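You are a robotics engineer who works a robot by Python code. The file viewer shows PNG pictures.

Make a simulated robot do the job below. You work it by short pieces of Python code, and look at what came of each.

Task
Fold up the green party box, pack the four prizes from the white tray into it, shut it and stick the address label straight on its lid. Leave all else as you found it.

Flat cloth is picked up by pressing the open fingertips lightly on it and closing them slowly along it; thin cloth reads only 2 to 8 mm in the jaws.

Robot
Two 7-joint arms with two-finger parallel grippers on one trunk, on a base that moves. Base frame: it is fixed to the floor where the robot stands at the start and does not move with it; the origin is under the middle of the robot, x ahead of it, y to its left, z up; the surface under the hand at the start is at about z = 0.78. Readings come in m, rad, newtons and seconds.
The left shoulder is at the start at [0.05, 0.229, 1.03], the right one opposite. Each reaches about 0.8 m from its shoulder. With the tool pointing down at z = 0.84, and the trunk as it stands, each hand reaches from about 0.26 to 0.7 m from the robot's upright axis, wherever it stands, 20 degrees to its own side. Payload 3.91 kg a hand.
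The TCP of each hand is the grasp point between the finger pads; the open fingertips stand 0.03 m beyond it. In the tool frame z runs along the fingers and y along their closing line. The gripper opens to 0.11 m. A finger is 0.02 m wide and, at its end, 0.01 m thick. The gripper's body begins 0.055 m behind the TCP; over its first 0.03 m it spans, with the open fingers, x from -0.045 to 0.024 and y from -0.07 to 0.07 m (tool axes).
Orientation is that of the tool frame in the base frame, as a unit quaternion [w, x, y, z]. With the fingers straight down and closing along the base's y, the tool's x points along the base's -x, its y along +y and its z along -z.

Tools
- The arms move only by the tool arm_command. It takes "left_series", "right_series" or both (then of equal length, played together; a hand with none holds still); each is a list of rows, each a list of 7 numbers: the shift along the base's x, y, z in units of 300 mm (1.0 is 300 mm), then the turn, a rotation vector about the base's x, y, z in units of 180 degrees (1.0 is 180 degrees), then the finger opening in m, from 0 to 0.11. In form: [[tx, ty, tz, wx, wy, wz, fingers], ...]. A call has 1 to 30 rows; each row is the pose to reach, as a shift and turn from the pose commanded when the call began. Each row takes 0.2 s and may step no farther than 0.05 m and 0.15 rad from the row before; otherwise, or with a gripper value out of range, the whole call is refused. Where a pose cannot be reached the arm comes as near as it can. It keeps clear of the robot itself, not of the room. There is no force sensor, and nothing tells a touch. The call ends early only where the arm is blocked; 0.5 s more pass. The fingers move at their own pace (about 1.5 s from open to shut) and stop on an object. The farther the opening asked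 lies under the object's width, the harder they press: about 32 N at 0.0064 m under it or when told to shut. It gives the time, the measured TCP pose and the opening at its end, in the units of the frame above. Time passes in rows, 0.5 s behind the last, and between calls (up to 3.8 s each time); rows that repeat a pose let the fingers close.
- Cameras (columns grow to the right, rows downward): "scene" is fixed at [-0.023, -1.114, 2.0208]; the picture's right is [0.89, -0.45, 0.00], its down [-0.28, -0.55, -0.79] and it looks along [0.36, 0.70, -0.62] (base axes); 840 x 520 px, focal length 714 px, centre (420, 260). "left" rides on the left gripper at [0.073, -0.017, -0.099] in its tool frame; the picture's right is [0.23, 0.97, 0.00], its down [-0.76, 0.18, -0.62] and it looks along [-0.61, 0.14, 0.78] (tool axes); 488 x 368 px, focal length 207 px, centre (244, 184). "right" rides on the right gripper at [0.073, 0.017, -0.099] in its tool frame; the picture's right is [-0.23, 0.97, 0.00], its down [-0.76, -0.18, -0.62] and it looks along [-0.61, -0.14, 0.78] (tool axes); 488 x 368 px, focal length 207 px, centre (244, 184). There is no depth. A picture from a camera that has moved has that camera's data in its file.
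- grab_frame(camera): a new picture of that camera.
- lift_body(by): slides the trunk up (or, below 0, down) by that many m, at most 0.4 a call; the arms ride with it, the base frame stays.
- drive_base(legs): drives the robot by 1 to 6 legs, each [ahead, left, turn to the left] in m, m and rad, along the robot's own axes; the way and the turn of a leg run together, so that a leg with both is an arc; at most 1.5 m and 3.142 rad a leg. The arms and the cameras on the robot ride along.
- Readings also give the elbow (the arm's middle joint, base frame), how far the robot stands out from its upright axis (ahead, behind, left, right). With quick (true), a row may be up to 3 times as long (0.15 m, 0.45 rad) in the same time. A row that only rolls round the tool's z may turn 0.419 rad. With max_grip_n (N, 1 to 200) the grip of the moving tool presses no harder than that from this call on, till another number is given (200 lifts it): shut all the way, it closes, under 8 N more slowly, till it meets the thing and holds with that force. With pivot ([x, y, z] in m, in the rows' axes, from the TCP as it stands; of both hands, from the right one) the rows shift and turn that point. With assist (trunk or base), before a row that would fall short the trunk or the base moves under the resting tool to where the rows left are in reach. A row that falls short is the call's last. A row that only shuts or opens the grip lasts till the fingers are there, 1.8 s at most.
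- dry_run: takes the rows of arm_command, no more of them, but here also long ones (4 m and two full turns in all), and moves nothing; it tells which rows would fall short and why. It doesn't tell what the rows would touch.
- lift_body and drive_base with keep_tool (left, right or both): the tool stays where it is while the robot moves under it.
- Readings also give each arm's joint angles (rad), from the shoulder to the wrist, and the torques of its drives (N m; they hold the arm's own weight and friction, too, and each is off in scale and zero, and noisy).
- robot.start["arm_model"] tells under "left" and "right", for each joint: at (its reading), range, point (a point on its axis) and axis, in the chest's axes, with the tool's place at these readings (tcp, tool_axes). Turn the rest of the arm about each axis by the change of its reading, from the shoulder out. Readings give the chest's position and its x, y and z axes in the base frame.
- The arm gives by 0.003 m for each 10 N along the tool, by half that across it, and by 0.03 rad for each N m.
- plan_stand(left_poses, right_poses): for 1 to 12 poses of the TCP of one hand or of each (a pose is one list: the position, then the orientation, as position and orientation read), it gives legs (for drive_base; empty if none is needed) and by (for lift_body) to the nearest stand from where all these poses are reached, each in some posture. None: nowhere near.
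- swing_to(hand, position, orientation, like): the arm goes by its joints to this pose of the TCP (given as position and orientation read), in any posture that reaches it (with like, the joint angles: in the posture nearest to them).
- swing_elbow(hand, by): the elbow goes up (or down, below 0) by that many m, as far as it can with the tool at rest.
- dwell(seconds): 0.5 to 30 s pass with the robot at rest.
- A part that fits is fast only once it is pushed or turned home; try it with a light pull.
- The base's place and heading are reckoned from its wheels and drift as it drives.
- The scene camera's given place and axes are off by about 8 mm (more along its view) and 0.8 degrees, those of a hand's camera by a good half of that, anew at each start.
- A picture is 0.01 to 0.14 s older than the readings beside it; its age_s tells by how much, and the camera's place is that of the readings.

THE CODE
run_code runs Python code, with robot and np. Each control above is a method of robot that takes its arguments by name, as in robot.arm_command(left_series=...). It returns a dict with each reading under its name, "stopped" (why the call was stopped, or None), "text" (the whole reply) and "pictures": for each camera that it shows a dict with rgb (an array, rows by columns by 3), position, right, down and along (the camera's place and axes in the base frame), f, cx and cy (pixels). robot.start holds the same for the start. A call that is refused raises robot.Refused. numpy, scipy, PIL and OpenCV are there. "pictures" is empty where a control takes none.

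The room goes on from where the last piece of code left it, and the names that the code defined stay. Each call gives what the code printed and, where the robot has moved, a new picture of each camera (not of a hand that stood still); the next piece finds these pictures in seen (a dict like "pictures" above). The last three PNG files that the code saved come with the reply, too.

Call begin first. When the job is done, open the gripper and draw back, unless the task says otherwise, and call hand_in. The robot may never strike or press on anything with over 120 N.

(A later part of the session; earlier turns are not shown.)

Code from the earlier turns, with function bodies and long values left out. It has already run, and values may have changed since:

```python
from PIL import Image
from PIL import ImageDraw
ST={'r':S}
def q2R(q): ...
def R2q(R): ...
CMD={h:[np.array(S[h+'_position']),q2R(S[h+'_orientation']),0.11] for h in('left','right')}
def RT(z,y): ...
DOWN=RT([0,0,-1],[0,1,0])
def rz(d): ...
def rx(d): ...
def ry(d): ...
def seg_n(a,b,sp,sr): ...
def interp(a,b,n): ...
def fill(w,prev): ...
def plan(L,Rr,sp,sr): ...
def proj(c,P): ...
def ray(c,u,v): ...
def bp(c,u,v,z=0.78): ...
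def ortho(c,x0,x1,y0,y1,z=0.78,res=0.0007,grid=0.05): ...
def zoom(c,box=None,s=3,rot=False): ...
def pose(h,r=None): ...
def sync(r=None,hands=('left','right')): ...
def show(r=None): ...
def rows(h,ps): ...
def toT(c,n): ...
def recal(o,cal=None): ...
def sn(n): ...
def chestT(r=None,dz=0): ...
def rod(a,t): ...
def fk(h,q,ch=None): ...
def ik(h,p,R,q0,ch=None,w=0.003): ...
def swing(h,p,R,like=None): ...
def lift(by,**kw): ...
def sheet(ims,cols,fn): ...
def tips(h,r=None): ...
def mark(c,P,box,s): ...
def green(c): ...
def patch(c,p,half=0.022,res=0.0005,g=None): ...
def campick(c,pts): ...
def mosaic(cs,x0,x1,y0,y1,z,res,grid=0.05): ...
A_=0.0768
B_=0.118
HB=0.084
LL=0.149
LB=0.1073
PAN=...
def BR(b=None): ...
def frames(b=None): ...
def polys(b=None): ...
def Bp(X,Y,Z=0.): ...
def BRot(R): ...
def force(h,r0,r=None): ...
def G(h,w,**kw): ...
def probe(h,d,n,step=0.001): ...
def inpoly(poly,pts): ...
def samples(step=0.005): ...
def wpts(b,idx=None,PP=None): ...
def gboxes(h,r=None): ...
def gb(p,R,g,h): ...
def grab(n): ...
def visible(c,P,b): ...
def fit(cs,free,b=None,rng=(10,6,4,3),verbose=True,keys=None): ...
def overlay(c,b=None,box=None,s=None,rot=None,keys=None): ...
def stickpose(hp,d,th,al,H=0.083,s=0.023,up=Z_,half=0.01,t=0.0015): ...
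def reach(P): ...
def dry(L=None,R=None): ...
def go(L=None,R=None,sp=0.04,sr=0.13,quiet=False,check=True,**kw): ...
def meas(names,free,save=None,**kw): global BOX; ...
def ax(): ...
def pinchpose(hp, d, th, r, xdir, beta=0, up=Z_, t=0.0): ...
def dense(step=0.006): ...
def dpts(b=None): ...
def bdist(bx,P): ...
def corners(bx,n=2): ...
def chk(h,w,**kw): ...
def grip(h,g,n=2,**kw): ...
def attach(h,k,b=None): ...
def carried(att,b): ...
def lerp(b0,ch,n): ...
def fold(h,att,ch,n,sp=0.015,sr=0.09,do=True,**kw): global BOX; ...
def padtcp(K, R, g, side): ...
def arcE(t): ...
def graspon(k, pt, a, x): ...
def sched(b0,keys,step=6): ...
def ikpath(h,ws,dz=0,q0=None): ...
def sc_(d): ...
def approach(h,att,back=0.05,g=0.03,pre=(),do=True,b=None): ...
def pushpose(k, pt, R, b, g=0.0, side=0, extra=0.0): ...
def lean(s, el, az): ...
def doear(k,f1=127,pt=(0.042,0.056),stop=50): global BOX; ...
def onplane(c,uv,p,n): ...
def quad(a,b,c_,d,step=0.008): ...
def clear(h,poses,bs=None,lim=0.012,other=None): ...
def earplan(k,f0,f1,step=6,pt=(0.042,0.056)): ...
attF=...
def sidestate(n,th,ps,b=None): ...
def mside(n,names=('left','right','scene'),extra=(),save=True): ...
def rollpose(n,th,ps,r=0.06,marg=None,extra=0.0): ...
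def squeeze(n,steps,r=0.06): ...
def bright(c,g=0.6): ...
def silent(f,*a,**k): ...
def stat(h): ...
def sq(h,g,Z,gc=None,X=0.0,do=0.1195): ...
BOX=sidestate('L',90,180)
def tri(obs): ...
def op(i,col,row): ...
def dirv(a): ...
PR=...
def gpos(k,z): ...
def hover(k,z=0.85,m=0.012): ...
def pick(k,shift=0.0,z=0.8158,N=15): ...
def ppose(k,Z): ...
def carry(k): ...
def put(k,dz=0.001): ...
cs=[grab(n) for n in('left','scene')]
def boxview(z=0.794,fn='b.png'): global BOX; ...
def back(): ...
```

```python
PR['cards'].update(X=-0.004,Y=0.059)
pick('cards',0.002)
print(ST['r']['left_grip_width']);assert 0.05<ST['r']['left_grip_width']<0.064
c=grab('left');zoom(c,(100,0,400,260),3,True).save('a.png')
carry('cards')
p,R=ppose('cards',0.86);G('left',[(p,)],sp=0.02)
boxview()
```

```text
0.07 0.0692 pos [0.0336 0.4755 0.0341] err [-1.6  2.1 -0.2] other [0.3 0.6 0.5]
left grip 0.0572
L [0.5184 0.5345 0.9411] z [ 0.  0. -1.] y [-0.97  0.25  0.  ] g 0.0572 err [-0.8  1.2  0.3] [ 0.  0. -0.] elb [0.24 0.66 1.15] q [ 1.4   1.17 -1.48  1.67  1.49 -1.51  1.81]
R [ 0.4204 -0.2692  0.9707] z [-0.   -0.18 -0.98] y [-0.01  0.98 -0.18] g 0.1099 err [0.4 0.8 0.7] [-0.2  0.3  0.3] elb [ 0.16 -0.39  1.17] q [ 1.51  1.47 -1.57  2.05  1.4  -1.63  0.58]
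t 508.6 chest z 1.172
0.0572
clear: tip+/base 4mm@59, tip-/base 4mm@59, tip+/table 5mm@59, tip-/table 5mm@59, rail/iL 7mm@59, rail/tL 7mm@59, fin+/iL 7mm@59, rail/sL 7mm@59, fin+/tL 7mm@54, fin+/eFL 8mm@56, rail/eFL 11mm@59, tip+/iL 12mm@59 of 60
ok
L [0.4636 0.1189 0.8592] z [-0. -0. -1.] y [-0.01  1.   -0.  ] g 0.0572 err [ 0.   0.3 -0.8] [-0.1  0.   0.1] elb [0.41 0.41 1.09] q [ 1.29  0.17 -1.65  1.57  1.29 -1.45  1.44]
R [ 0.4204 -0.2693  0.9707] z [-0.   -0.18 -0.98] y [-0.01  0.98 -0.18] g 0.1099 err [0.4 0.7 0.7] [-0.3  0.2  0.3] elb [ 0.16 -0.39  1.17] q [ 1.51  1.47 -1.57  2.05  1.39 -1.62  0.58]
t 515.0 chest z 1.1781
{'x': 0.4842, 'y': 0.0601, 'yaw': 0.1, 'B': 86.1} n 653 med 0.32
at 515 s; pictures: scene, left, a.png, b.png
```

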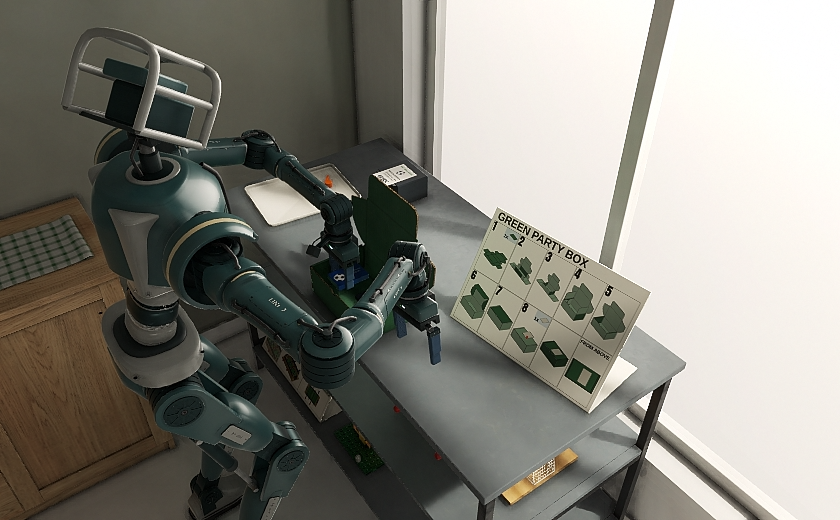

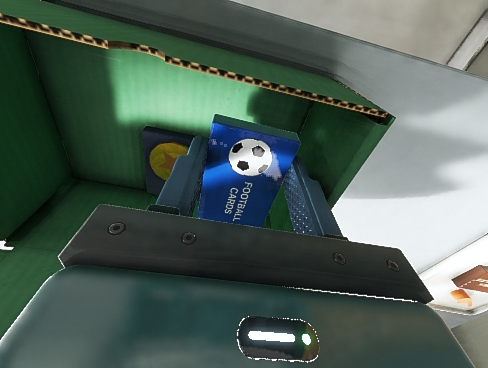

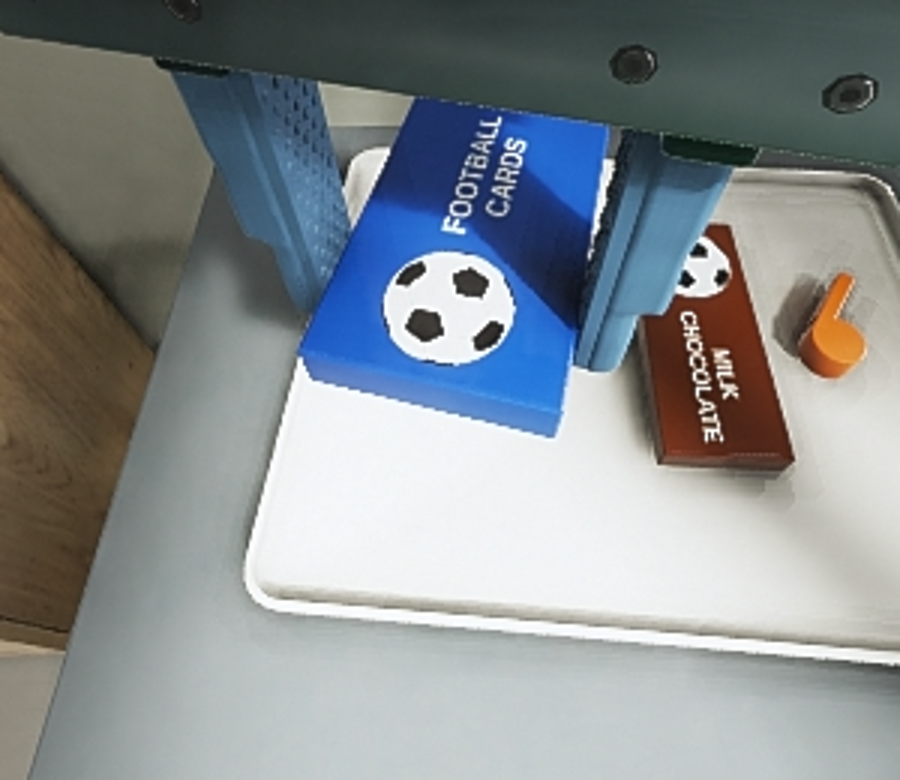

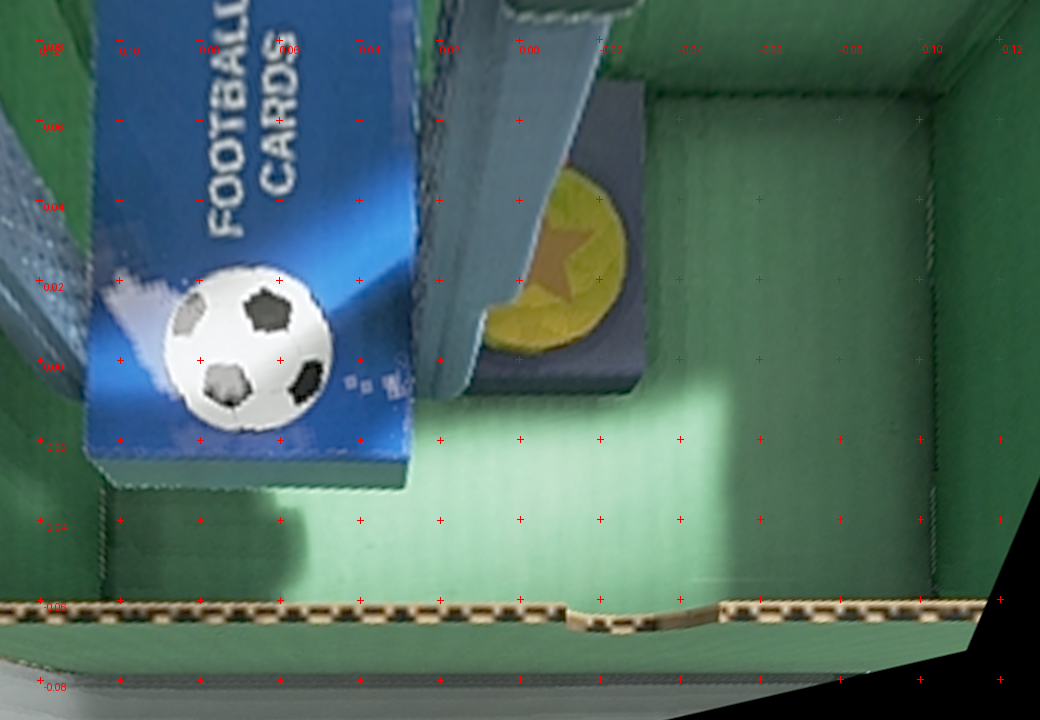

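```python
put('cards',0.0015)
boxview(0.797)
back()
c=hover('choc')
```

```text
0.0 0.0572 pos [-0.0207  0.0605  0.0346] err [ 1.3  1.5 -1. ] other [0.4 0.7 0.6]
left grip 0.0634
L [0.4529 0.12   0.9415] z [ 0. -0. -1.] y [-0.01  1.   -0.  ] g 0.0634 err [ 0.8  0.9 -0.6] [-0.2 -0.1  0.1] elb [0.41 0.42 1.13] q [ 1.42  0.19 -1.55  1.7   1.42 -1.58  1.51]
R [ 0.4203 -0.2692  0.9707] z [-0.   -0.18 -0.98] y [-0.01  0.98 -0.18] g 0.1099 err [0.3 0.8 0.7] [-0.3  0.2  0.3] elb [ 0.16 -0.38  1.17] q [ 1.51  1.47 -1.57  2.05  1.39 -1.62  0.58]
t 519.6 chest z 1.1752
{'x': 0.4838, 'y': 0.058, 'yaw': 0.2, 'B': 85.9} n 1119 med 0.49
clear: free of 26
ok
ok
L [0.6273 0.5646 0.8496] z [ 0. -0. -1.] y [-1.    0.07 -0.  ] g 0.0634 err [ 1.7  1.7 -0.4] [-0.  -0.2 -0.1] elb [0.34 0.58 1.11] q [ 1.28  0.78 -1.49  0.91  1.49 -1.35  1.63]
R [ 0.4202 -0.2694  0.9706] z [-0.   -0.18 -0.98] y [-0.01  0.98 -0.18] g 0.1099 err [0.2 0.6 0.6] [-0.3  0.2  0.3] elb [ 0.16 -0.38  1.17] q [ 1.52  1.47 -1.56  2.05  1.4  -1.63  0.58]
t 525.1 chest z 1.172
at 525 s; pictures: scene, left, b.png, a.png
```

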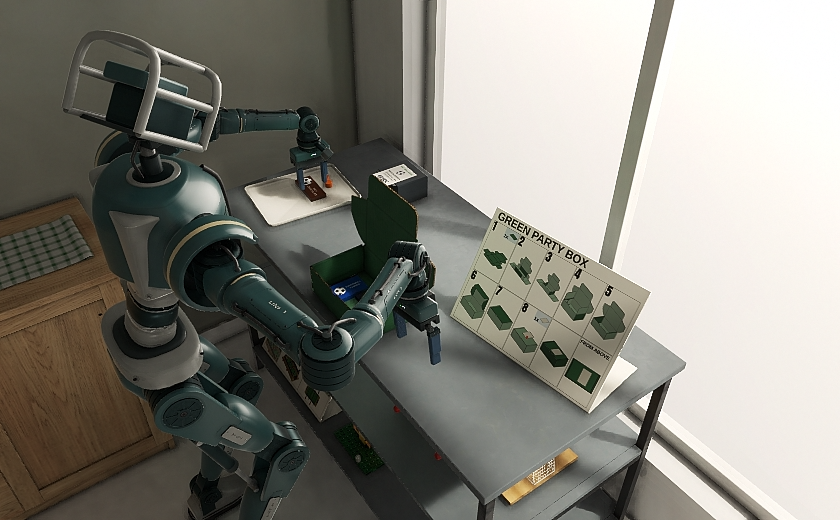

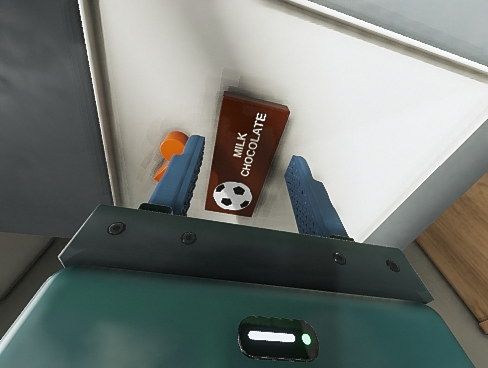

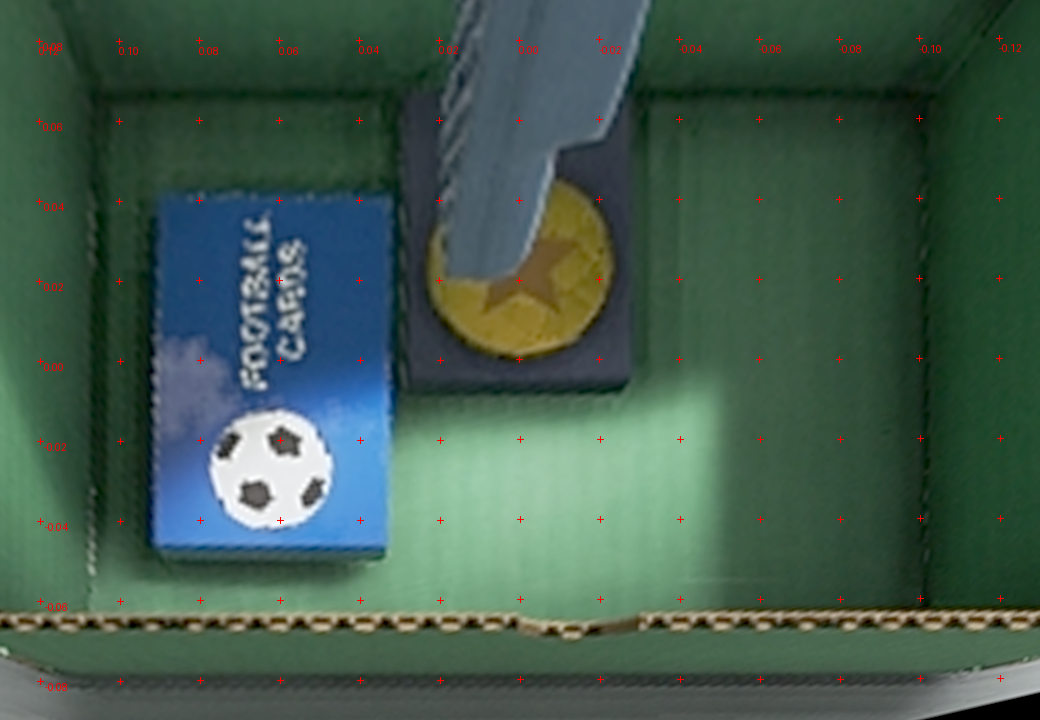

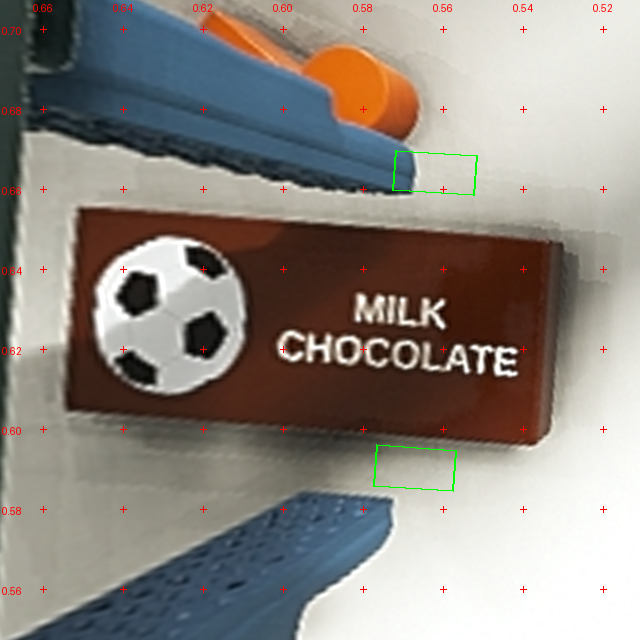

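```python
BOX['y']=0.0592
PR['choc'].update(X=0.007,Y=-0.0615)
pick('choc',0.003,N=25)
assert 0.045<ST['r']['left_grip_width']<0.058
c=grab('left');zoom(c,(100,0,400,260),3,True).save('a.png')
carry('choc')
p,R=ppose('choc',0.86);G('left',[(p,)],sp=0.015)
boxview()
```

```text
0.064 0.0634 pos [0.1402 0.5057 0.0339] err [-0.2  2.2 -0.4] other [0.4 0.7 0.5]
left grip 0.0513
L [0.6218 0.5651 0.9401] z [ 0. -0. -1.] y [-1.    0.07 -0.  ] g 0.0513 err [-0.8  2.  -0.7] [-0.1 -0.2 -0.1] elb [0.32 0.6  1.15] q [ 1.42  0.86 -1.45  1.06  1.48 -1.52  1.7 ]
R [ 0.4204 -0.2691  0.9707] z [-0.   -0.18 -0.98] y [-0.01  0.98 -0.18] g 0.1099 err [0.4 0.9 0.7] [-0.1  0.3  0.3] elb [ 0.16 -0.39  1.17] q [ 1.51  1.47 -1.57  2.05  1.39 -1.62  0.58]
t 529.6 chest z 1.175
clear: tip+/base 4mm@79, tip-/base 4mm@79, tip+/table 5mm@79, tip-/table 5mm@79, fin-/tR 6mm@74, fin-/iR 6mm@77, rail/iR 7mm@79, rail/tR 7mm@79, rail/sR 7mm@79, fin-/eFR 9mm@76, rail/eFR 11mm@79, fin-/sR 12mm@74 of 80
ok
L [ 0.4615 -0.0021  0.8595] z [ 0. -0. -1.] y [-0.  1. -0.] g 0.0513 err [-1.5  0.2 -0.5] [-0.  -0.1 -0. ] elb [0.39 0.29 1.09] q [ 1.3  -0.24 -1.65  1.14  1.33 -1.45  1.41]
R [ 0.4218 -0.2673  0.9702] z [-0.   -0.18 -0.98] y [-0.01  0.98 -0.18] g 0.1099 err [1.8 2.7 0.2] [-0.2  0.2  0.3] elb [ 0.16 -0.38  1.17] q [ 1.51  1.47 -1.56  2.05  1.4  -1.63  0.58]
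t 537.5 chest z 1.1717
{'x': 0.4843, 'y': 0.0582, 'yaw': 0.1, 'B': 86.2} n 677 med 0.04
at 538 s; pictures: scene, left, a.png, b.png
```

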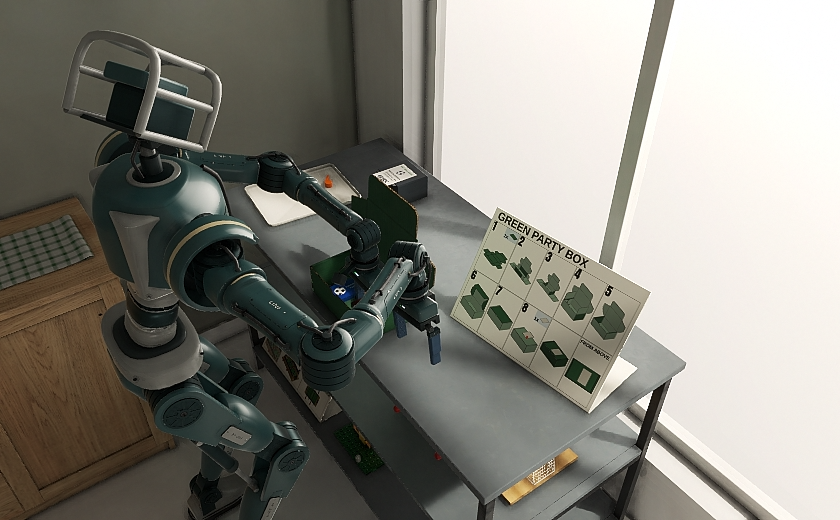

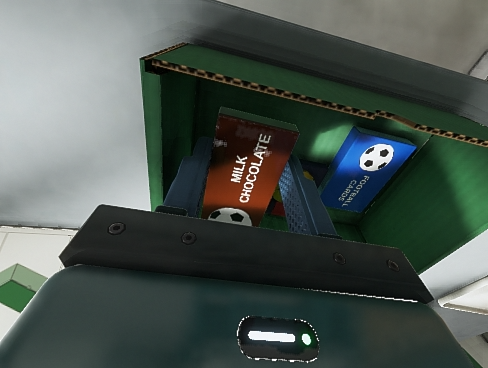

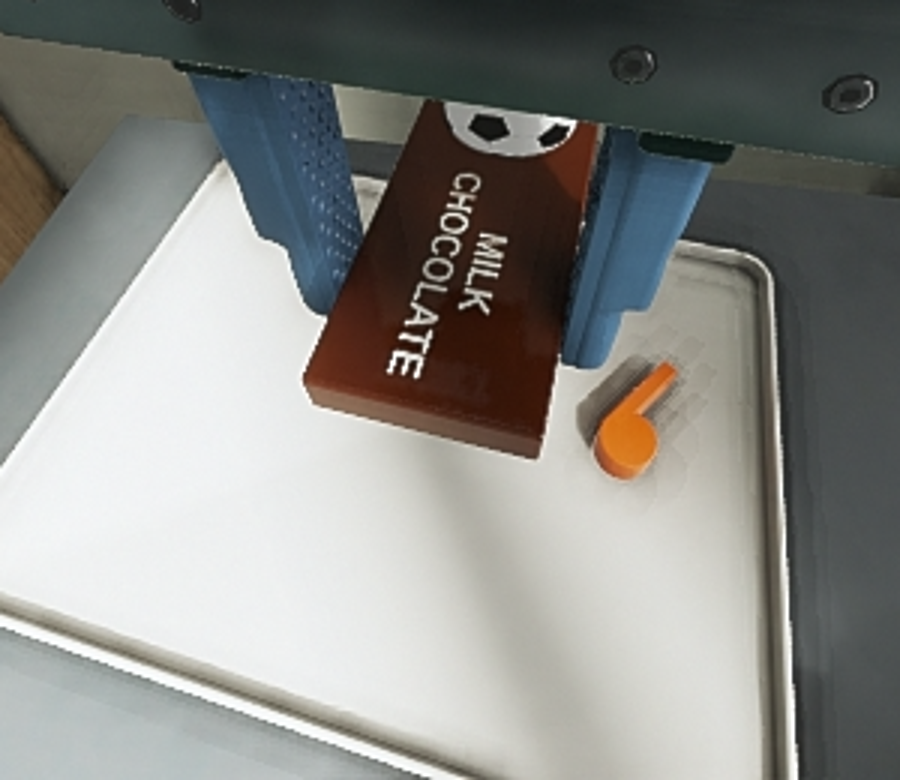

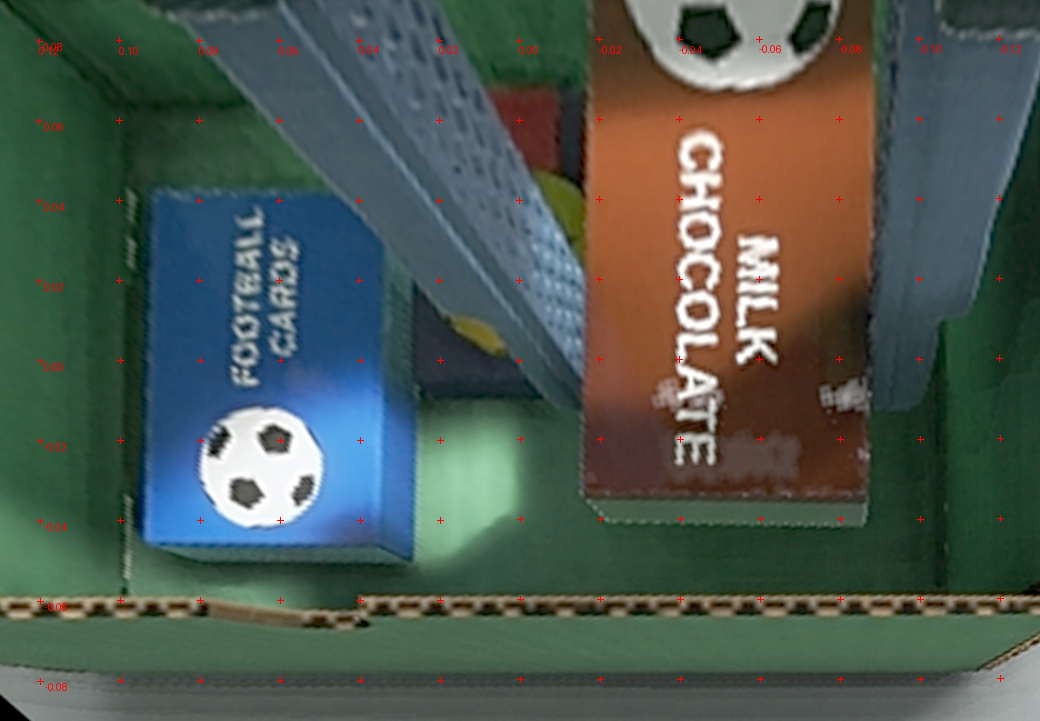

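```python
BOX['y']=0.0592
put('choc',0.0015)
boxview(0.797)
back()
c=hover('whistle',m=0.02)
```

```text
0.0 0.0513 pos [-0.021  -0.0614  0.0349] err [-0.   0.1 -0.7] other [1.9 2.7 0.3]
left grip 0.0573
L [ 0.4537 -0.0013  0.9428] z [ 0. -0. -1.] y [-0.  1. -0.] g 0.0573 err [0.2 1.  0.7] [-0.  -0.2 -0. ] elb [0.4  0.3  1.13] q [ 1.41 -0.21 -1.54  1.26  1.4  -1.58  1.48]
R [ 0.4218 -0.2672  0.9702] z [-0.   -0.18 -0.98] y [-0.01  0.98 -0.18] g 0.1099 err [1.8 2.8 0.2] [-0.2  0.2  0.3] elb [ 0.16 -0.38  1.18] q [ 1.5   1.47 -1.56  2.05  1.39 -1.62  0.58]
t 542.1 chest z 1.1781
{'x': 0.4837, 'y': 0.0597, 'yaw': 0.1, 'B': 86.0} n 837 med 0.37
clear: free of 38
ok
left hand would fall short: row 8, 9, 10, 11 (row 8: the arm is stretched; short by 0.005 m and 0.017 rad; no clear posture reaches the last pose from here; it does with the base 0.1 m ahead and 0.0 to the left; it does with the tool turned by [0.157, -0.506, 0.0] rad about the base axes; with assist the robot looks for a place from which the rows are in reach)
Traceback (most recent call last):
  File "code95", line 5, in <module>
    c=hover('whistle',m=0.02)
  File "code88", line 13, in hover
    assert not dry(L=w+[(gpos(k,0.8155),)])
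           ^^^^^^^^^^^^^^^^^^^^^^^^^^^^^^^^
AssertionError
at 545 s; pictures: scene, left, b.png
```

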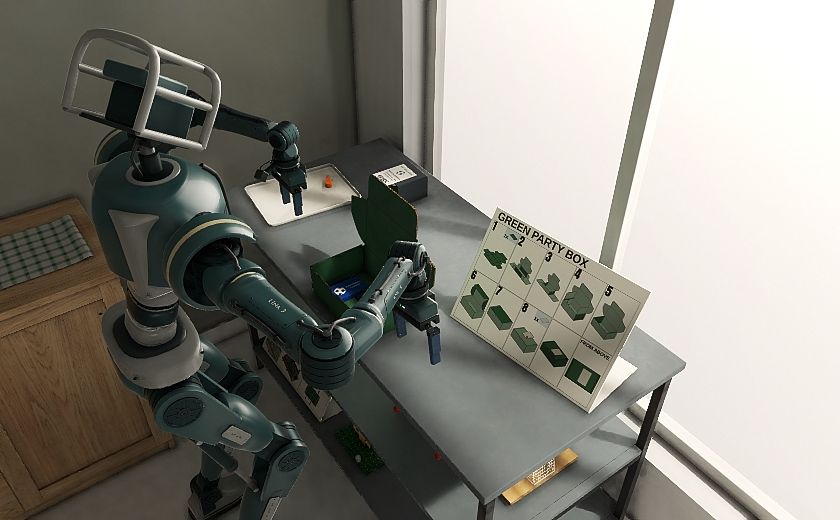

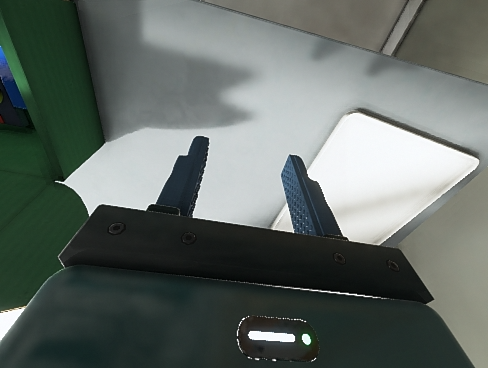

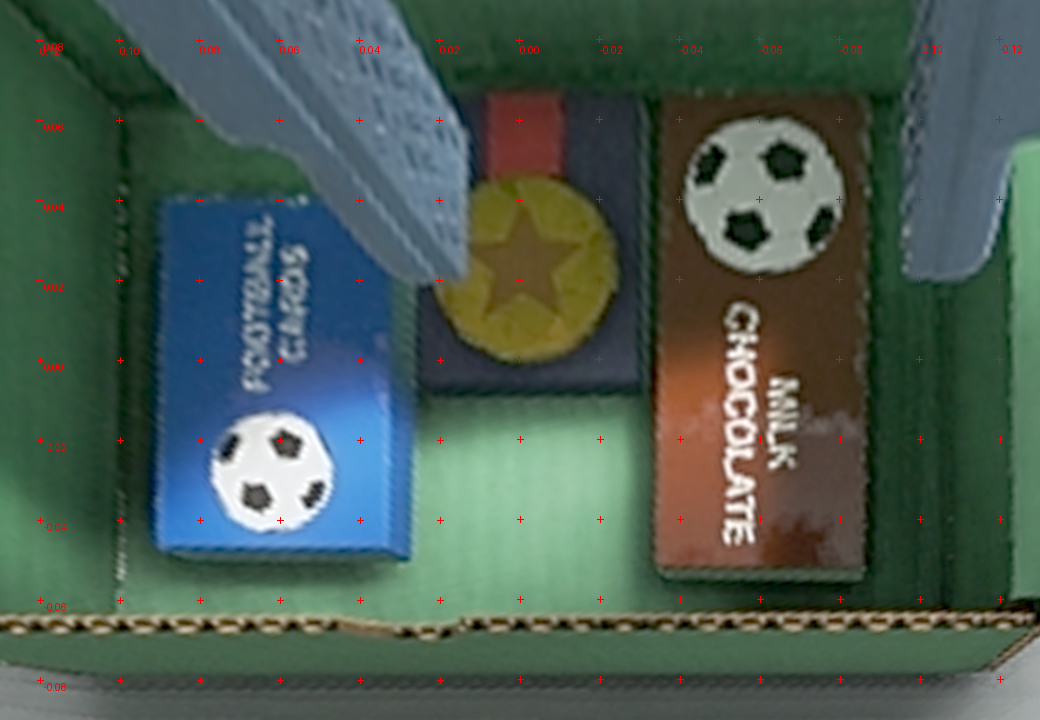

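```python
for t in (8,12,16,20):
    R=rz(55)*ry(-t)*DOWN
    print(t,np.round(R.apply([0,0,1]),2),end=' ')
    dry(L=[(gpos('whistle',0.90),R,0.044),(gpos('whistle',0.815)+dirv(55)*-0.03*np.sin(np.radians(t)),)])
```

```text
8 [ 0.08  0.11 -0.99] ok
12 [ 0.12  0.17 -0.98] ok
16 [ 0.16  0.23 -0.96] ok
20 [ 0.2   0.28 -0.94] ok
at 545 s; pictures: scene
```

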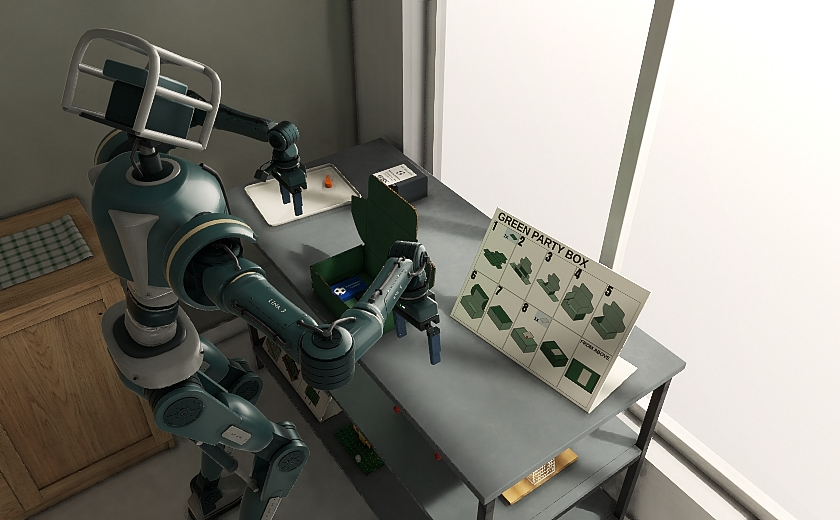

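```python
Rw=rz(55)*ry(-8)*DOWN
def tipT(P,R): return P-R.apply([0,0,0.0305])
Pw=np.array([0.686,0.581,0.7868])
G('left',[(tipT(Pw+[0,0,0.09],Rw),Rw,0.044),(tipT(Pw+[0,0,0.035],Rw),)],sp=0.03)
c=grab('left');x,y=Pw[:2]
im=ortho(c,x-0.06,x+0.06,y-0.06,y+0.06,z=0.800,res=0.0002,grid=0.01);dr=ImageDraw.Draw(im);f=dirv(55);s=dirv(145);p=pose('left')[0]+pose('left')[1].apply([0,0,0.0305]);g=0.044
for sg in(1,-1):
    Q=[p+f*a+s*sg*b for a,b in((.01,g/2),(.01,g/2+.01),(-.01,g/2+.01),(-.01,g/2),(.01,g/2))]
    dr.line([((y+0.06-q[1])/0.0002,(x+0.06-q[0])/0.0002) for q in Q],fill=(0,255,0),width=2)
im.save('a.png');zoom(c,(150,60,350,220),5,True).save('b.png')
```

```text
L [0.6825 0.5798 0.8506] z [ 0.09  0.11 -0.99] y [-0.82  0.58 -0.01] g 0.0438 err [-1.1  2.3 -1.4] [-0.  -0.3 -0.1] elb [0.37 0.52 1.1 ] q [ 1.31  0.53 -1.47  0.48  1.38 -1.27  0.93]
R [ 0.4218 -0.2672  0.9704] z [-0.   -0.18 -0.98] y [-0.01  0.98 -0.18] g 0.1099 err [1.8 2.8 0.4] [-0.2  0.2  0.3] elb [ 0.16 -0.38  1.17] q [ 1.51  1.47 -1.56  2.05  1.4  -1.63  0.58]
t 547.9 chest z 1.1738
at 548 s; pictures: scene, left, a.png, b.png
```

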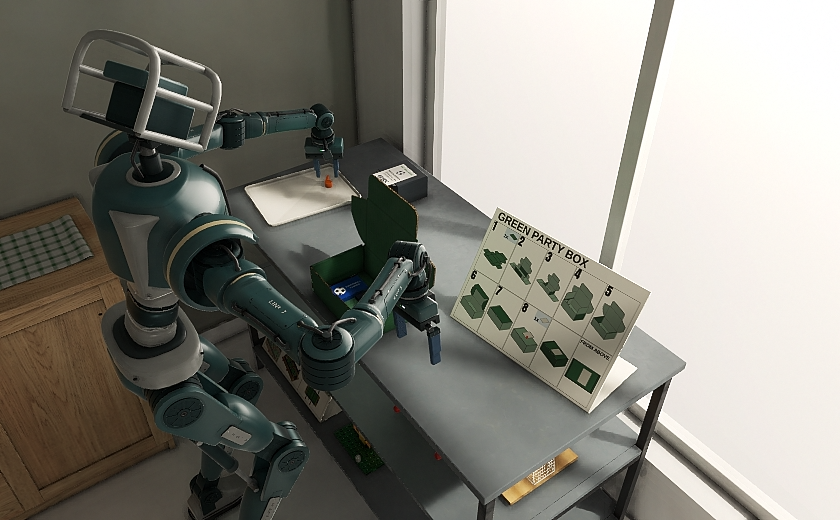

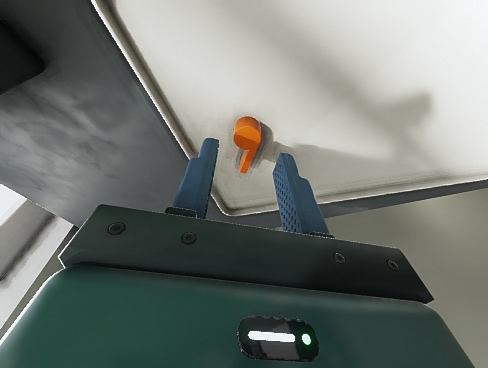

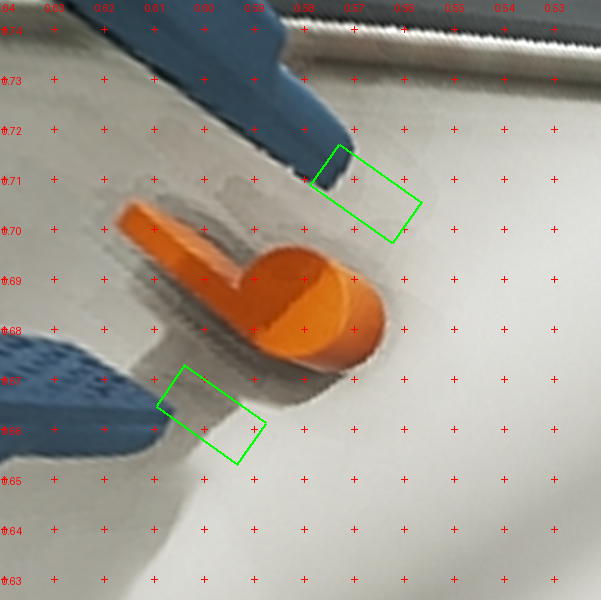

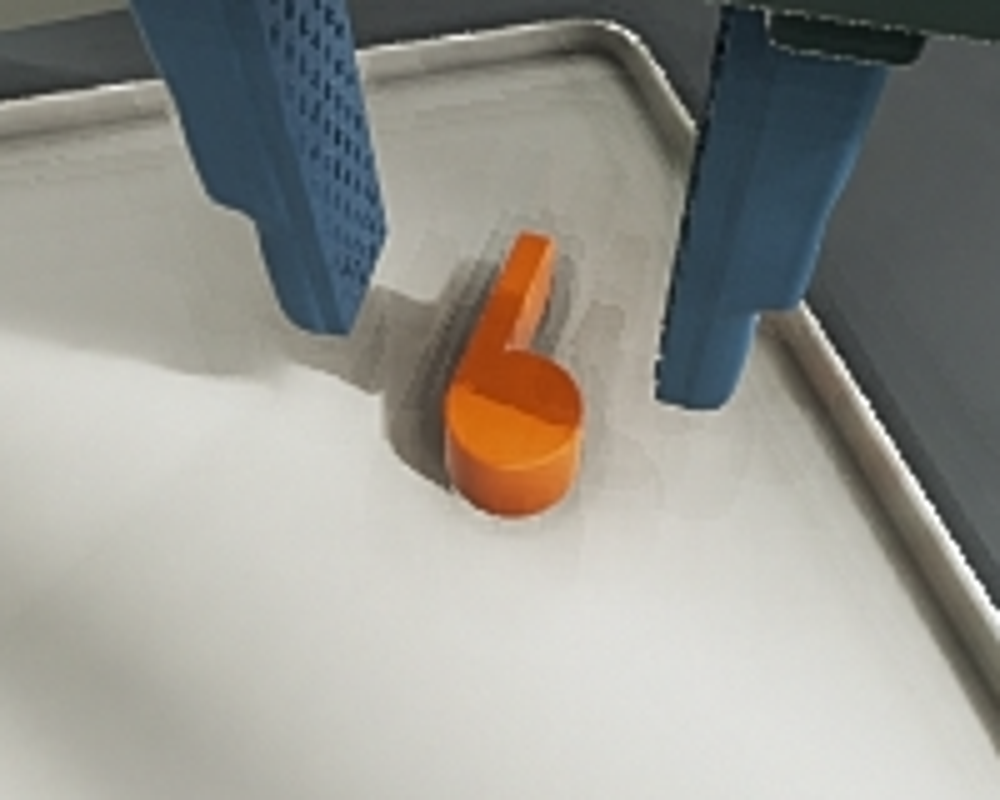

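```python
p=tipT(Pw,Rw)+[0,-0.001,0]
G('left',[(p,)],sp=0.01,quiet=True);stat('left')
grip('left',0.0,max_grip_n=15);assert 0.018<ST['r']['left_grip_width']<0.028
PR['whistle'].update(zg=pose('left')[0][2]+0.004,X=-0.035,Y=0.008,ya=-90)
G('left',[(p+[0,0,0.02],)],sp=0.01,quiet=True);G('left',[(p+[-0.04,-0.01,0.11],)],sp=0.025,quiet=True)
c=grab('left');zoom(c,(100,0,400,260),3,True).save('a.png')
carry('whistle')
p,R=ppose('whistle',0.85);G('left',[(p,)],sp=0.015)
boxview(0.797)
```

```text
0.044 0.0438 pos [0.2002 0.5186 0.0351] err [-0.4  2.  -0.4] other [1.7 2.8 0.2]
left grip 0.0222
clear: tip+/base 9mm@73, tip-/base 9mm@73, tip+/table 10mm@73, tip-/table 10mm@73 of 74
ok
L [0.4481 0.0693 0.8481] z [-0. -0. -1.] y [ 1.  0. -0.] g 0.0222 err [-0.7  1.7 -1.9] [-0.1  0.1  0.2] elb [0.41 0.36 1.09] q [ 1.29  0.   -1.69  1.46  1.31 -1.42 -0.08]
R [ 0.4218 -0.2673  0.9703] z [-0.   -0.18 -0.98] y [-0.01  0.98 -0.18] g 0.1099 err [1.8 2.7 0.3] [-0.2  0.2  0.3] elb [ 0.16 -0.39  1.17] q [ 1.5   1.47 -1.56  2.05  1.39 -1.62  0.58]
t 563.4 chest z 1.1772
{'x': 0.4844, 'y': 0.0567, 'yaw': 0.0, 'B': 86.3} n 476 med 0.25
at 563 s; pictures: scene, left, a.png, b.png
```

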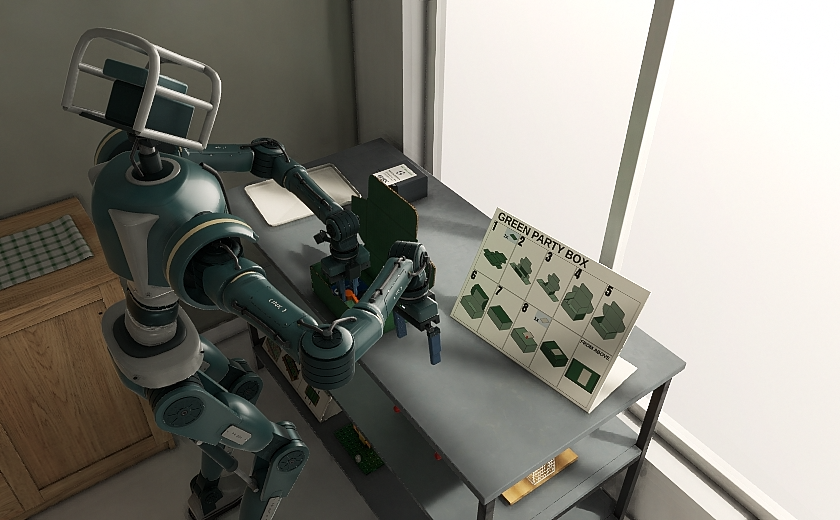

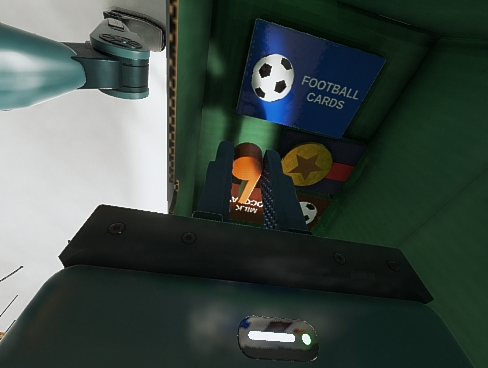

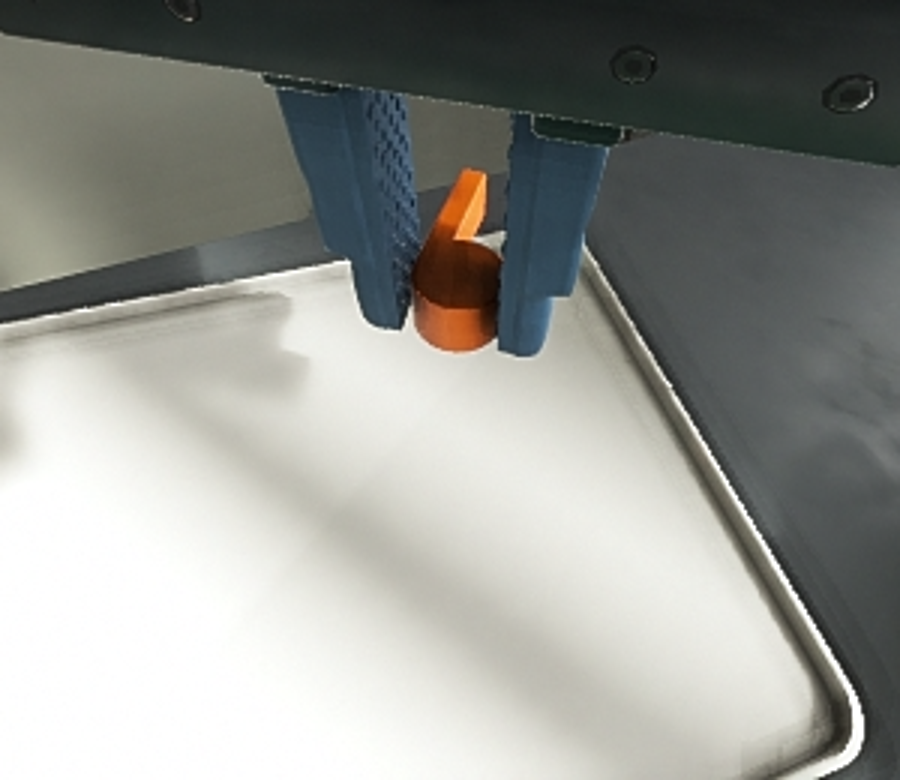

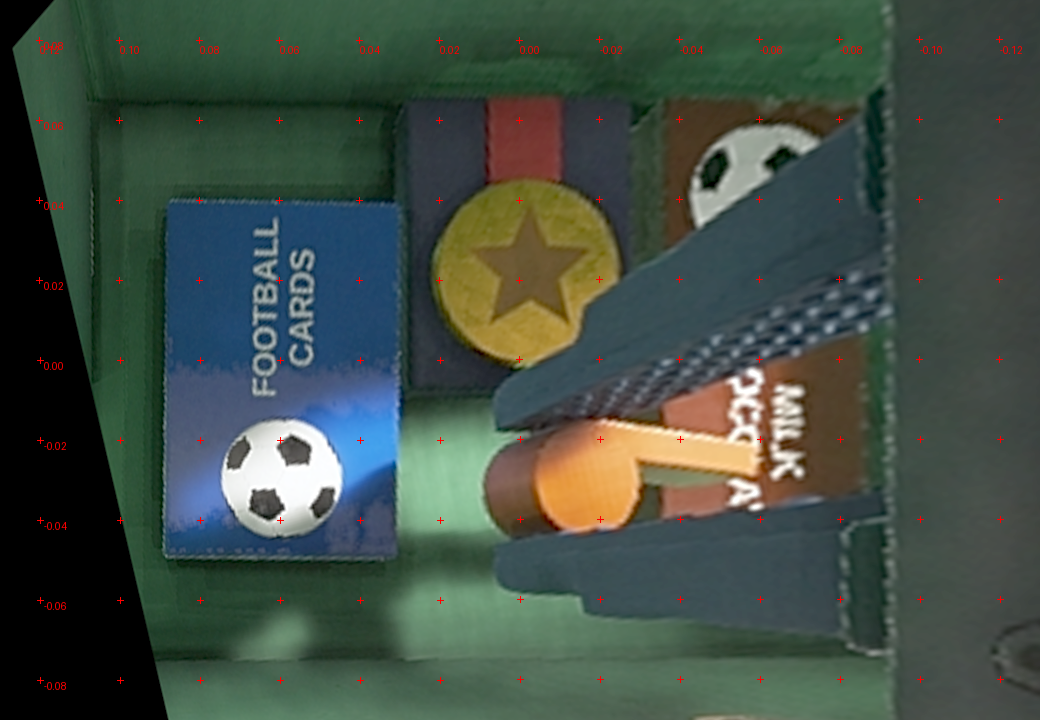

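```python
BOX.update(y=0.059,x=0.4842,yaw=0.1)
put('whistle',0.0015)
w=[(Bp(-0.005,0,0.17),BRot(DOWN),0.11)]
if not chk('left',w): G('left',w,max_grip_n=200)
boxview(0.797)
```

```text
0.0 0.0222 pos [-0.0351  0.0096  0.0409] err [-0.1  1.6  0.2] other [1.8 2.7 0.3]
left grip 0.028
L [0.4395 0.0673 0.9471] z [ 0.  0. -1.] y [ 1. -0.  0.] g 0.028 err [ 0.3  0.4 -0.1] [ 0.1 -0.1 -0.1] elb [0.42 0.37 1.14] q [ 1.46  0.02 -1.57  1.59  1.46 -1.57 -0.  ]
R [ 0.4218 -0.2672  0.9703] z [-0.   -0.18 -0.98] y [-0.01  0.98 -0.18] g 0.1099 err [1.8 2.8 0.3] [-0.2  0.2  0.3] elb [ 0.16 -0.38  1.17] q [ 1.5   1.47 -1.56  2.05  1.39 -1.63  0.58]
t 568.4 chest z 1.1741
clear: free of 16
ok
L [0.4787 0.0613 0.9503] z [ 0. -0. -1.] y [-0.01  1.   -0.  ] g 0.1096 err [-0.5  2.4 -1.2] [-0.  -0.1  0.2] elb [0.42 0.35 1.13] q [ 1.43 -0.02 -1.51  1.4   1.42 -1.61  1.43]
R [ 0.4218 -0.2673  0.9702] z [-0.   -0.18 -0.98] y [-0.01  0.98 -0.18] g 0.1099 err [1.8 2.7 0.2] [-0.2  0.2  0.3] elb [ 0.16 -0.38  1.17] q [ 1.5   1.47 -1.56  2.05  1.39 -1.63  0.58]
t 571.3 chest z 1.1741
{'x': 0.4855, 'y': 0.0597, 'yaw': -0.9, 'B': 86.2} n 905 med 0.5
at 571 s; pictures: scene, left, b.png
```

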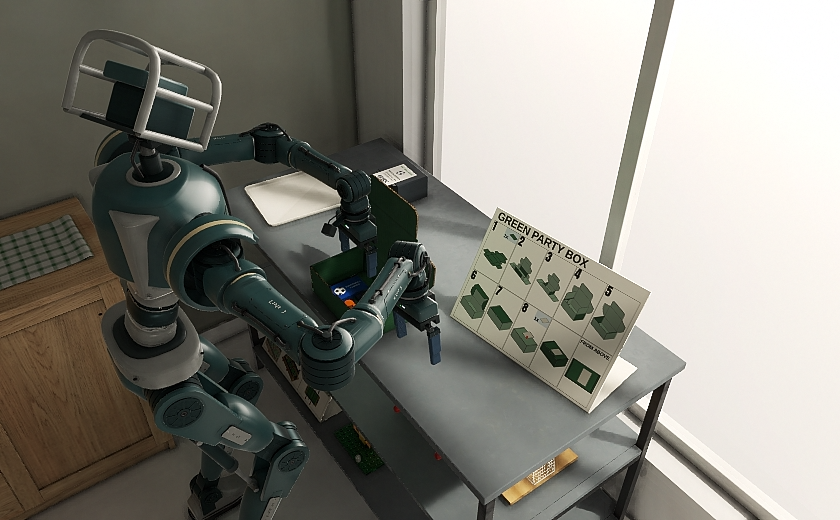

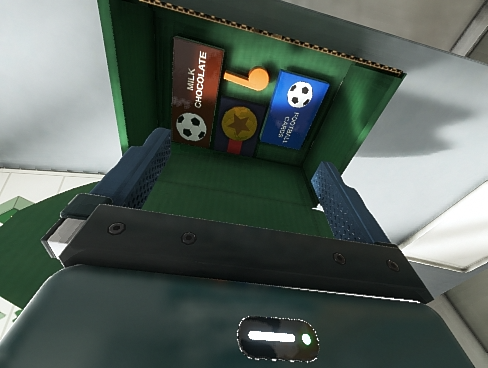

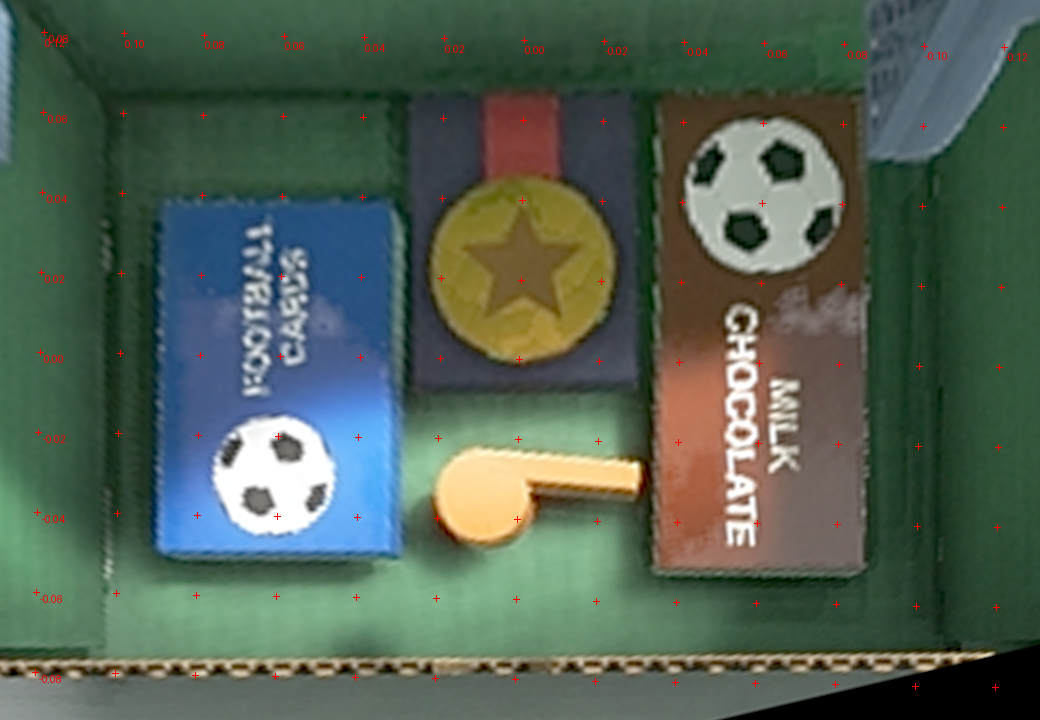

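```python
BOX.update(x=0.4845,y=0.0592,yaw=0.1,B=86)
print(A_,B_,HB,LL,LB)
for k in ('dL','tuck','tL','iL','lid'): print(k,PAN[k][:3],np.round(PAN[k][3],4).tolist())
am=robot.start['arm_model']['left']
print(am if not isinstance(am,dict) else {k:v for k,v in am.items()})
print(chestT(ST['r']))
```

```text
0.0768 0.118 0.084 0.149 0.1073
dL ('lid', (0, 0.1073), (0, 1)) [[0.1628, 0.1073], [0.1638, 0.1173], [0.1728, 0.1353], [0.1888, 0.1533], [0.2068, 0.1673], [0.2268, 0.1813], [0.2778, 0.1813], [0.3028, 0.1073]]
tuck ('lid', (0.30979999999999996, 0), (1, 0)) [[0.3098, -0.102], [0.3098, 0.102], [0.3698, 0.102], [0.3828, 0.097], [0.3878, 0.084], [0.3878, -0.084], [0.3828, -0.097], [0.3698, -0.102]]
tL ('sL', (0, 0.2015), (0, 1)) [[-0.074, 0.2015], [0.074, 0.2015], [0.074, 0.207], [-0.074, 0.207]]
iL ('tL', (0, 0.20700000000000002), (0, 1)) [[-0.074, 0.207], [0.074, 0.207], [0.071, 0.29], [-0.071, 0.29]]
lid ('B', (0.1608, 0), (1, 0)) [[0.1608, -0.1073], [0.1608, 0.1073], [0.3098, 0.1073], [0.3098, -0.1073]]
{'at': [0.31015, 2.04902, 0.16616, 1.80327, 2.16386, -1.90503, 0.2995], 'range': [[-1.15192, 2.96706], [-0.40143, 2.56563], [-2.56563, 2.56563], [0.03491, 2.51327], [-2.86234, 2.86234], [-2.00713, 2.00713], [-3.00197, 3.00197]], 'point': [[0.05, 0.1646, 0.0], [0.05, 0.229, 0.0], [0.0369, 0.3116, 0.0408], [0.0243, 0.5027, 0.1447], [0.1124, 0.4929, 0.1867], [0.2965, 0.436, 0.2536], [0.2965, 0.436, 0.1986]], 'axis': [[0.0, -1.0, 0.0], [0.9523, 0.0, 0.3052], [0.1404, -0.8879, -0.4382], [0.4248, 0.4538, -0.7833], [-0.9026, 0.2787, -0.3281], [-0.295, -0.9555, 0.0], [0.0, 0.0, 1.0]], 'slides': [False, False, False, False, False, False, False], 'tcp': [0.2965, 0.436, 0.0636], 'tool_axes': [[-1.0, 0.0, 0.0], [0.0, 1.0, 0.0], [0.0, 0.0, -1.0]]}
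(array([0.05703664, 0.15181707, 1.1741    ]), array([[ 0.99997661,  0.00032896,  0.        ],
       [-0.00032896,  0.99997661,  0.        ],
       [ 0.        ,  0.        ,  1.        ]]))
at 571 s; pictures: none, as the robot has not moved
```

```python
S0=A_+HB
def attDust(n,s=0.118,d=0.066,tau=30):
    sg=1 if n=='L' else -1;c,si=np.cos(np.radians(tau)),np.sin(np.radians(tau))
    return graspon('d'+n,(S0+s,sg*(LB+d)),(c,sg*si),(-si,sg*c))
attT=graspon('tuck',(S0+LL+0.066,0.04),sc_(70),(0,1))
Bh={**BOX,'x':0.55,'y':0.152,'yaw':0}
bs=sched(Bh,[dict(tuck=86)],8);w=[(*carried(attT,b),0.003) for b in [Bh]+bs]
clear('left',w,[Bh]+bs,other=(*carried(attF['right'],Bh),0.003))
q0=[1.6,0.4,-1.5,1.2,1.5,-1.7,-0.3]
ikpath('left',w,q0=q0)
B1={**Bh,'tuck':44}
bs=[B1]+sched(B1,[dict(dL=92,dR=92),dict(lid=52)],8)
wl=[(*carried(attDust('L'),b),0.003) for b in bs];wr=[(*carried(attDust('R'),b),0.003) for b in bs]
clear('left',wl,bs,other=wr,lim=0.02);clear('right',wr,bs,other=wl,lim=0.02)
ql=ikpath('left',wl,q0=q0);print(ql[[0,12,-1]].round(2))
qr=ikpath('right',wr,q0=q0);print(qr[[0,12,-1]].round(2))
print(wl[0][0],wl[-1][0],wr[0][0])
```

```text
clear: tip-/tuck 1mm@9, tip+/tuck 1mm@8, fin+/tuck 1mm@10, fin-/tuck 1mm@8 of 12
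dz 0 max err 0.0000@0 q min [ 1.11  0.18 -1.51  0.85 -0.29 -1.65 -0.86] max [ 1.6   0.65 -1.28  2.1   1.71 -1.08 -0.01]
clear: fin+/dL 1mm@0, tip+/dL 1mm@0, tip-/dL 1mm@4, fin-/dL 1mm@4, rail/tuck 7mm@17, tip+/iL 14mm@19, tip+/tL 14mm@19, tip+/sL 14mm@19, body/tuck 15mm@15, tip-/iL 17mm@19, tip-/tL 17mm@19 of 20
clear: fin-/dR 1mm@0, tip-/dR 1mm@0, tip+/dR 1mm@2, fin+/dR 1mm@3, rail/tuck 7mm@17, tip-/tR 14mm@19, tip-/iR 14mm@19, tip-/sR 14mm@19, body/tuck 15mm@15, tip+/tR 17mm@19, tip+/iR 17mm@19 of 20
dz 0 max err 0.0000@0 q min [ 0.97  0.56 -1.85  1.06 -0.53 -1.61 -1.1 ] max [ 1.35  0.79 -1.22  2.2   1.79 -1.22  1.85]
[[ 1.35  0.57 -1.22  1.06  1.79 -1.5  -1.1 ]
 [ 1.35  0.56 -1.35  1.82  0.98 -1.57  1.24]
 [ 0.97  0.61 -1.85  2.09 -0.53 -1.61  1.85]]
dz 0 max err 0.0000@0 q min [ 0.97  0.55 -1.85  1.05 -0.53 -1.61 -1.1 ] max [ 1.35  0.79 -1.22  2.2   1.79 -1.22  1.85]
[[ 1.35  0.56 -1.22  1.05  1.79 -1.5  -1.1 ]
 [ 1.35  0.55 -1.35  1.82  0.98 -1.57  1.24]
 [ 0.97  0.61 -1.85  2.09 -0.53 -1.61  1.85]]
[0.64079197 0.3253     0.98301481] [0.50083274 0.25699663 0.89523511] [ 0.64079197 -0.0213      0.98301481]
at 571 s; pictures: none, as the robot has not moved
```

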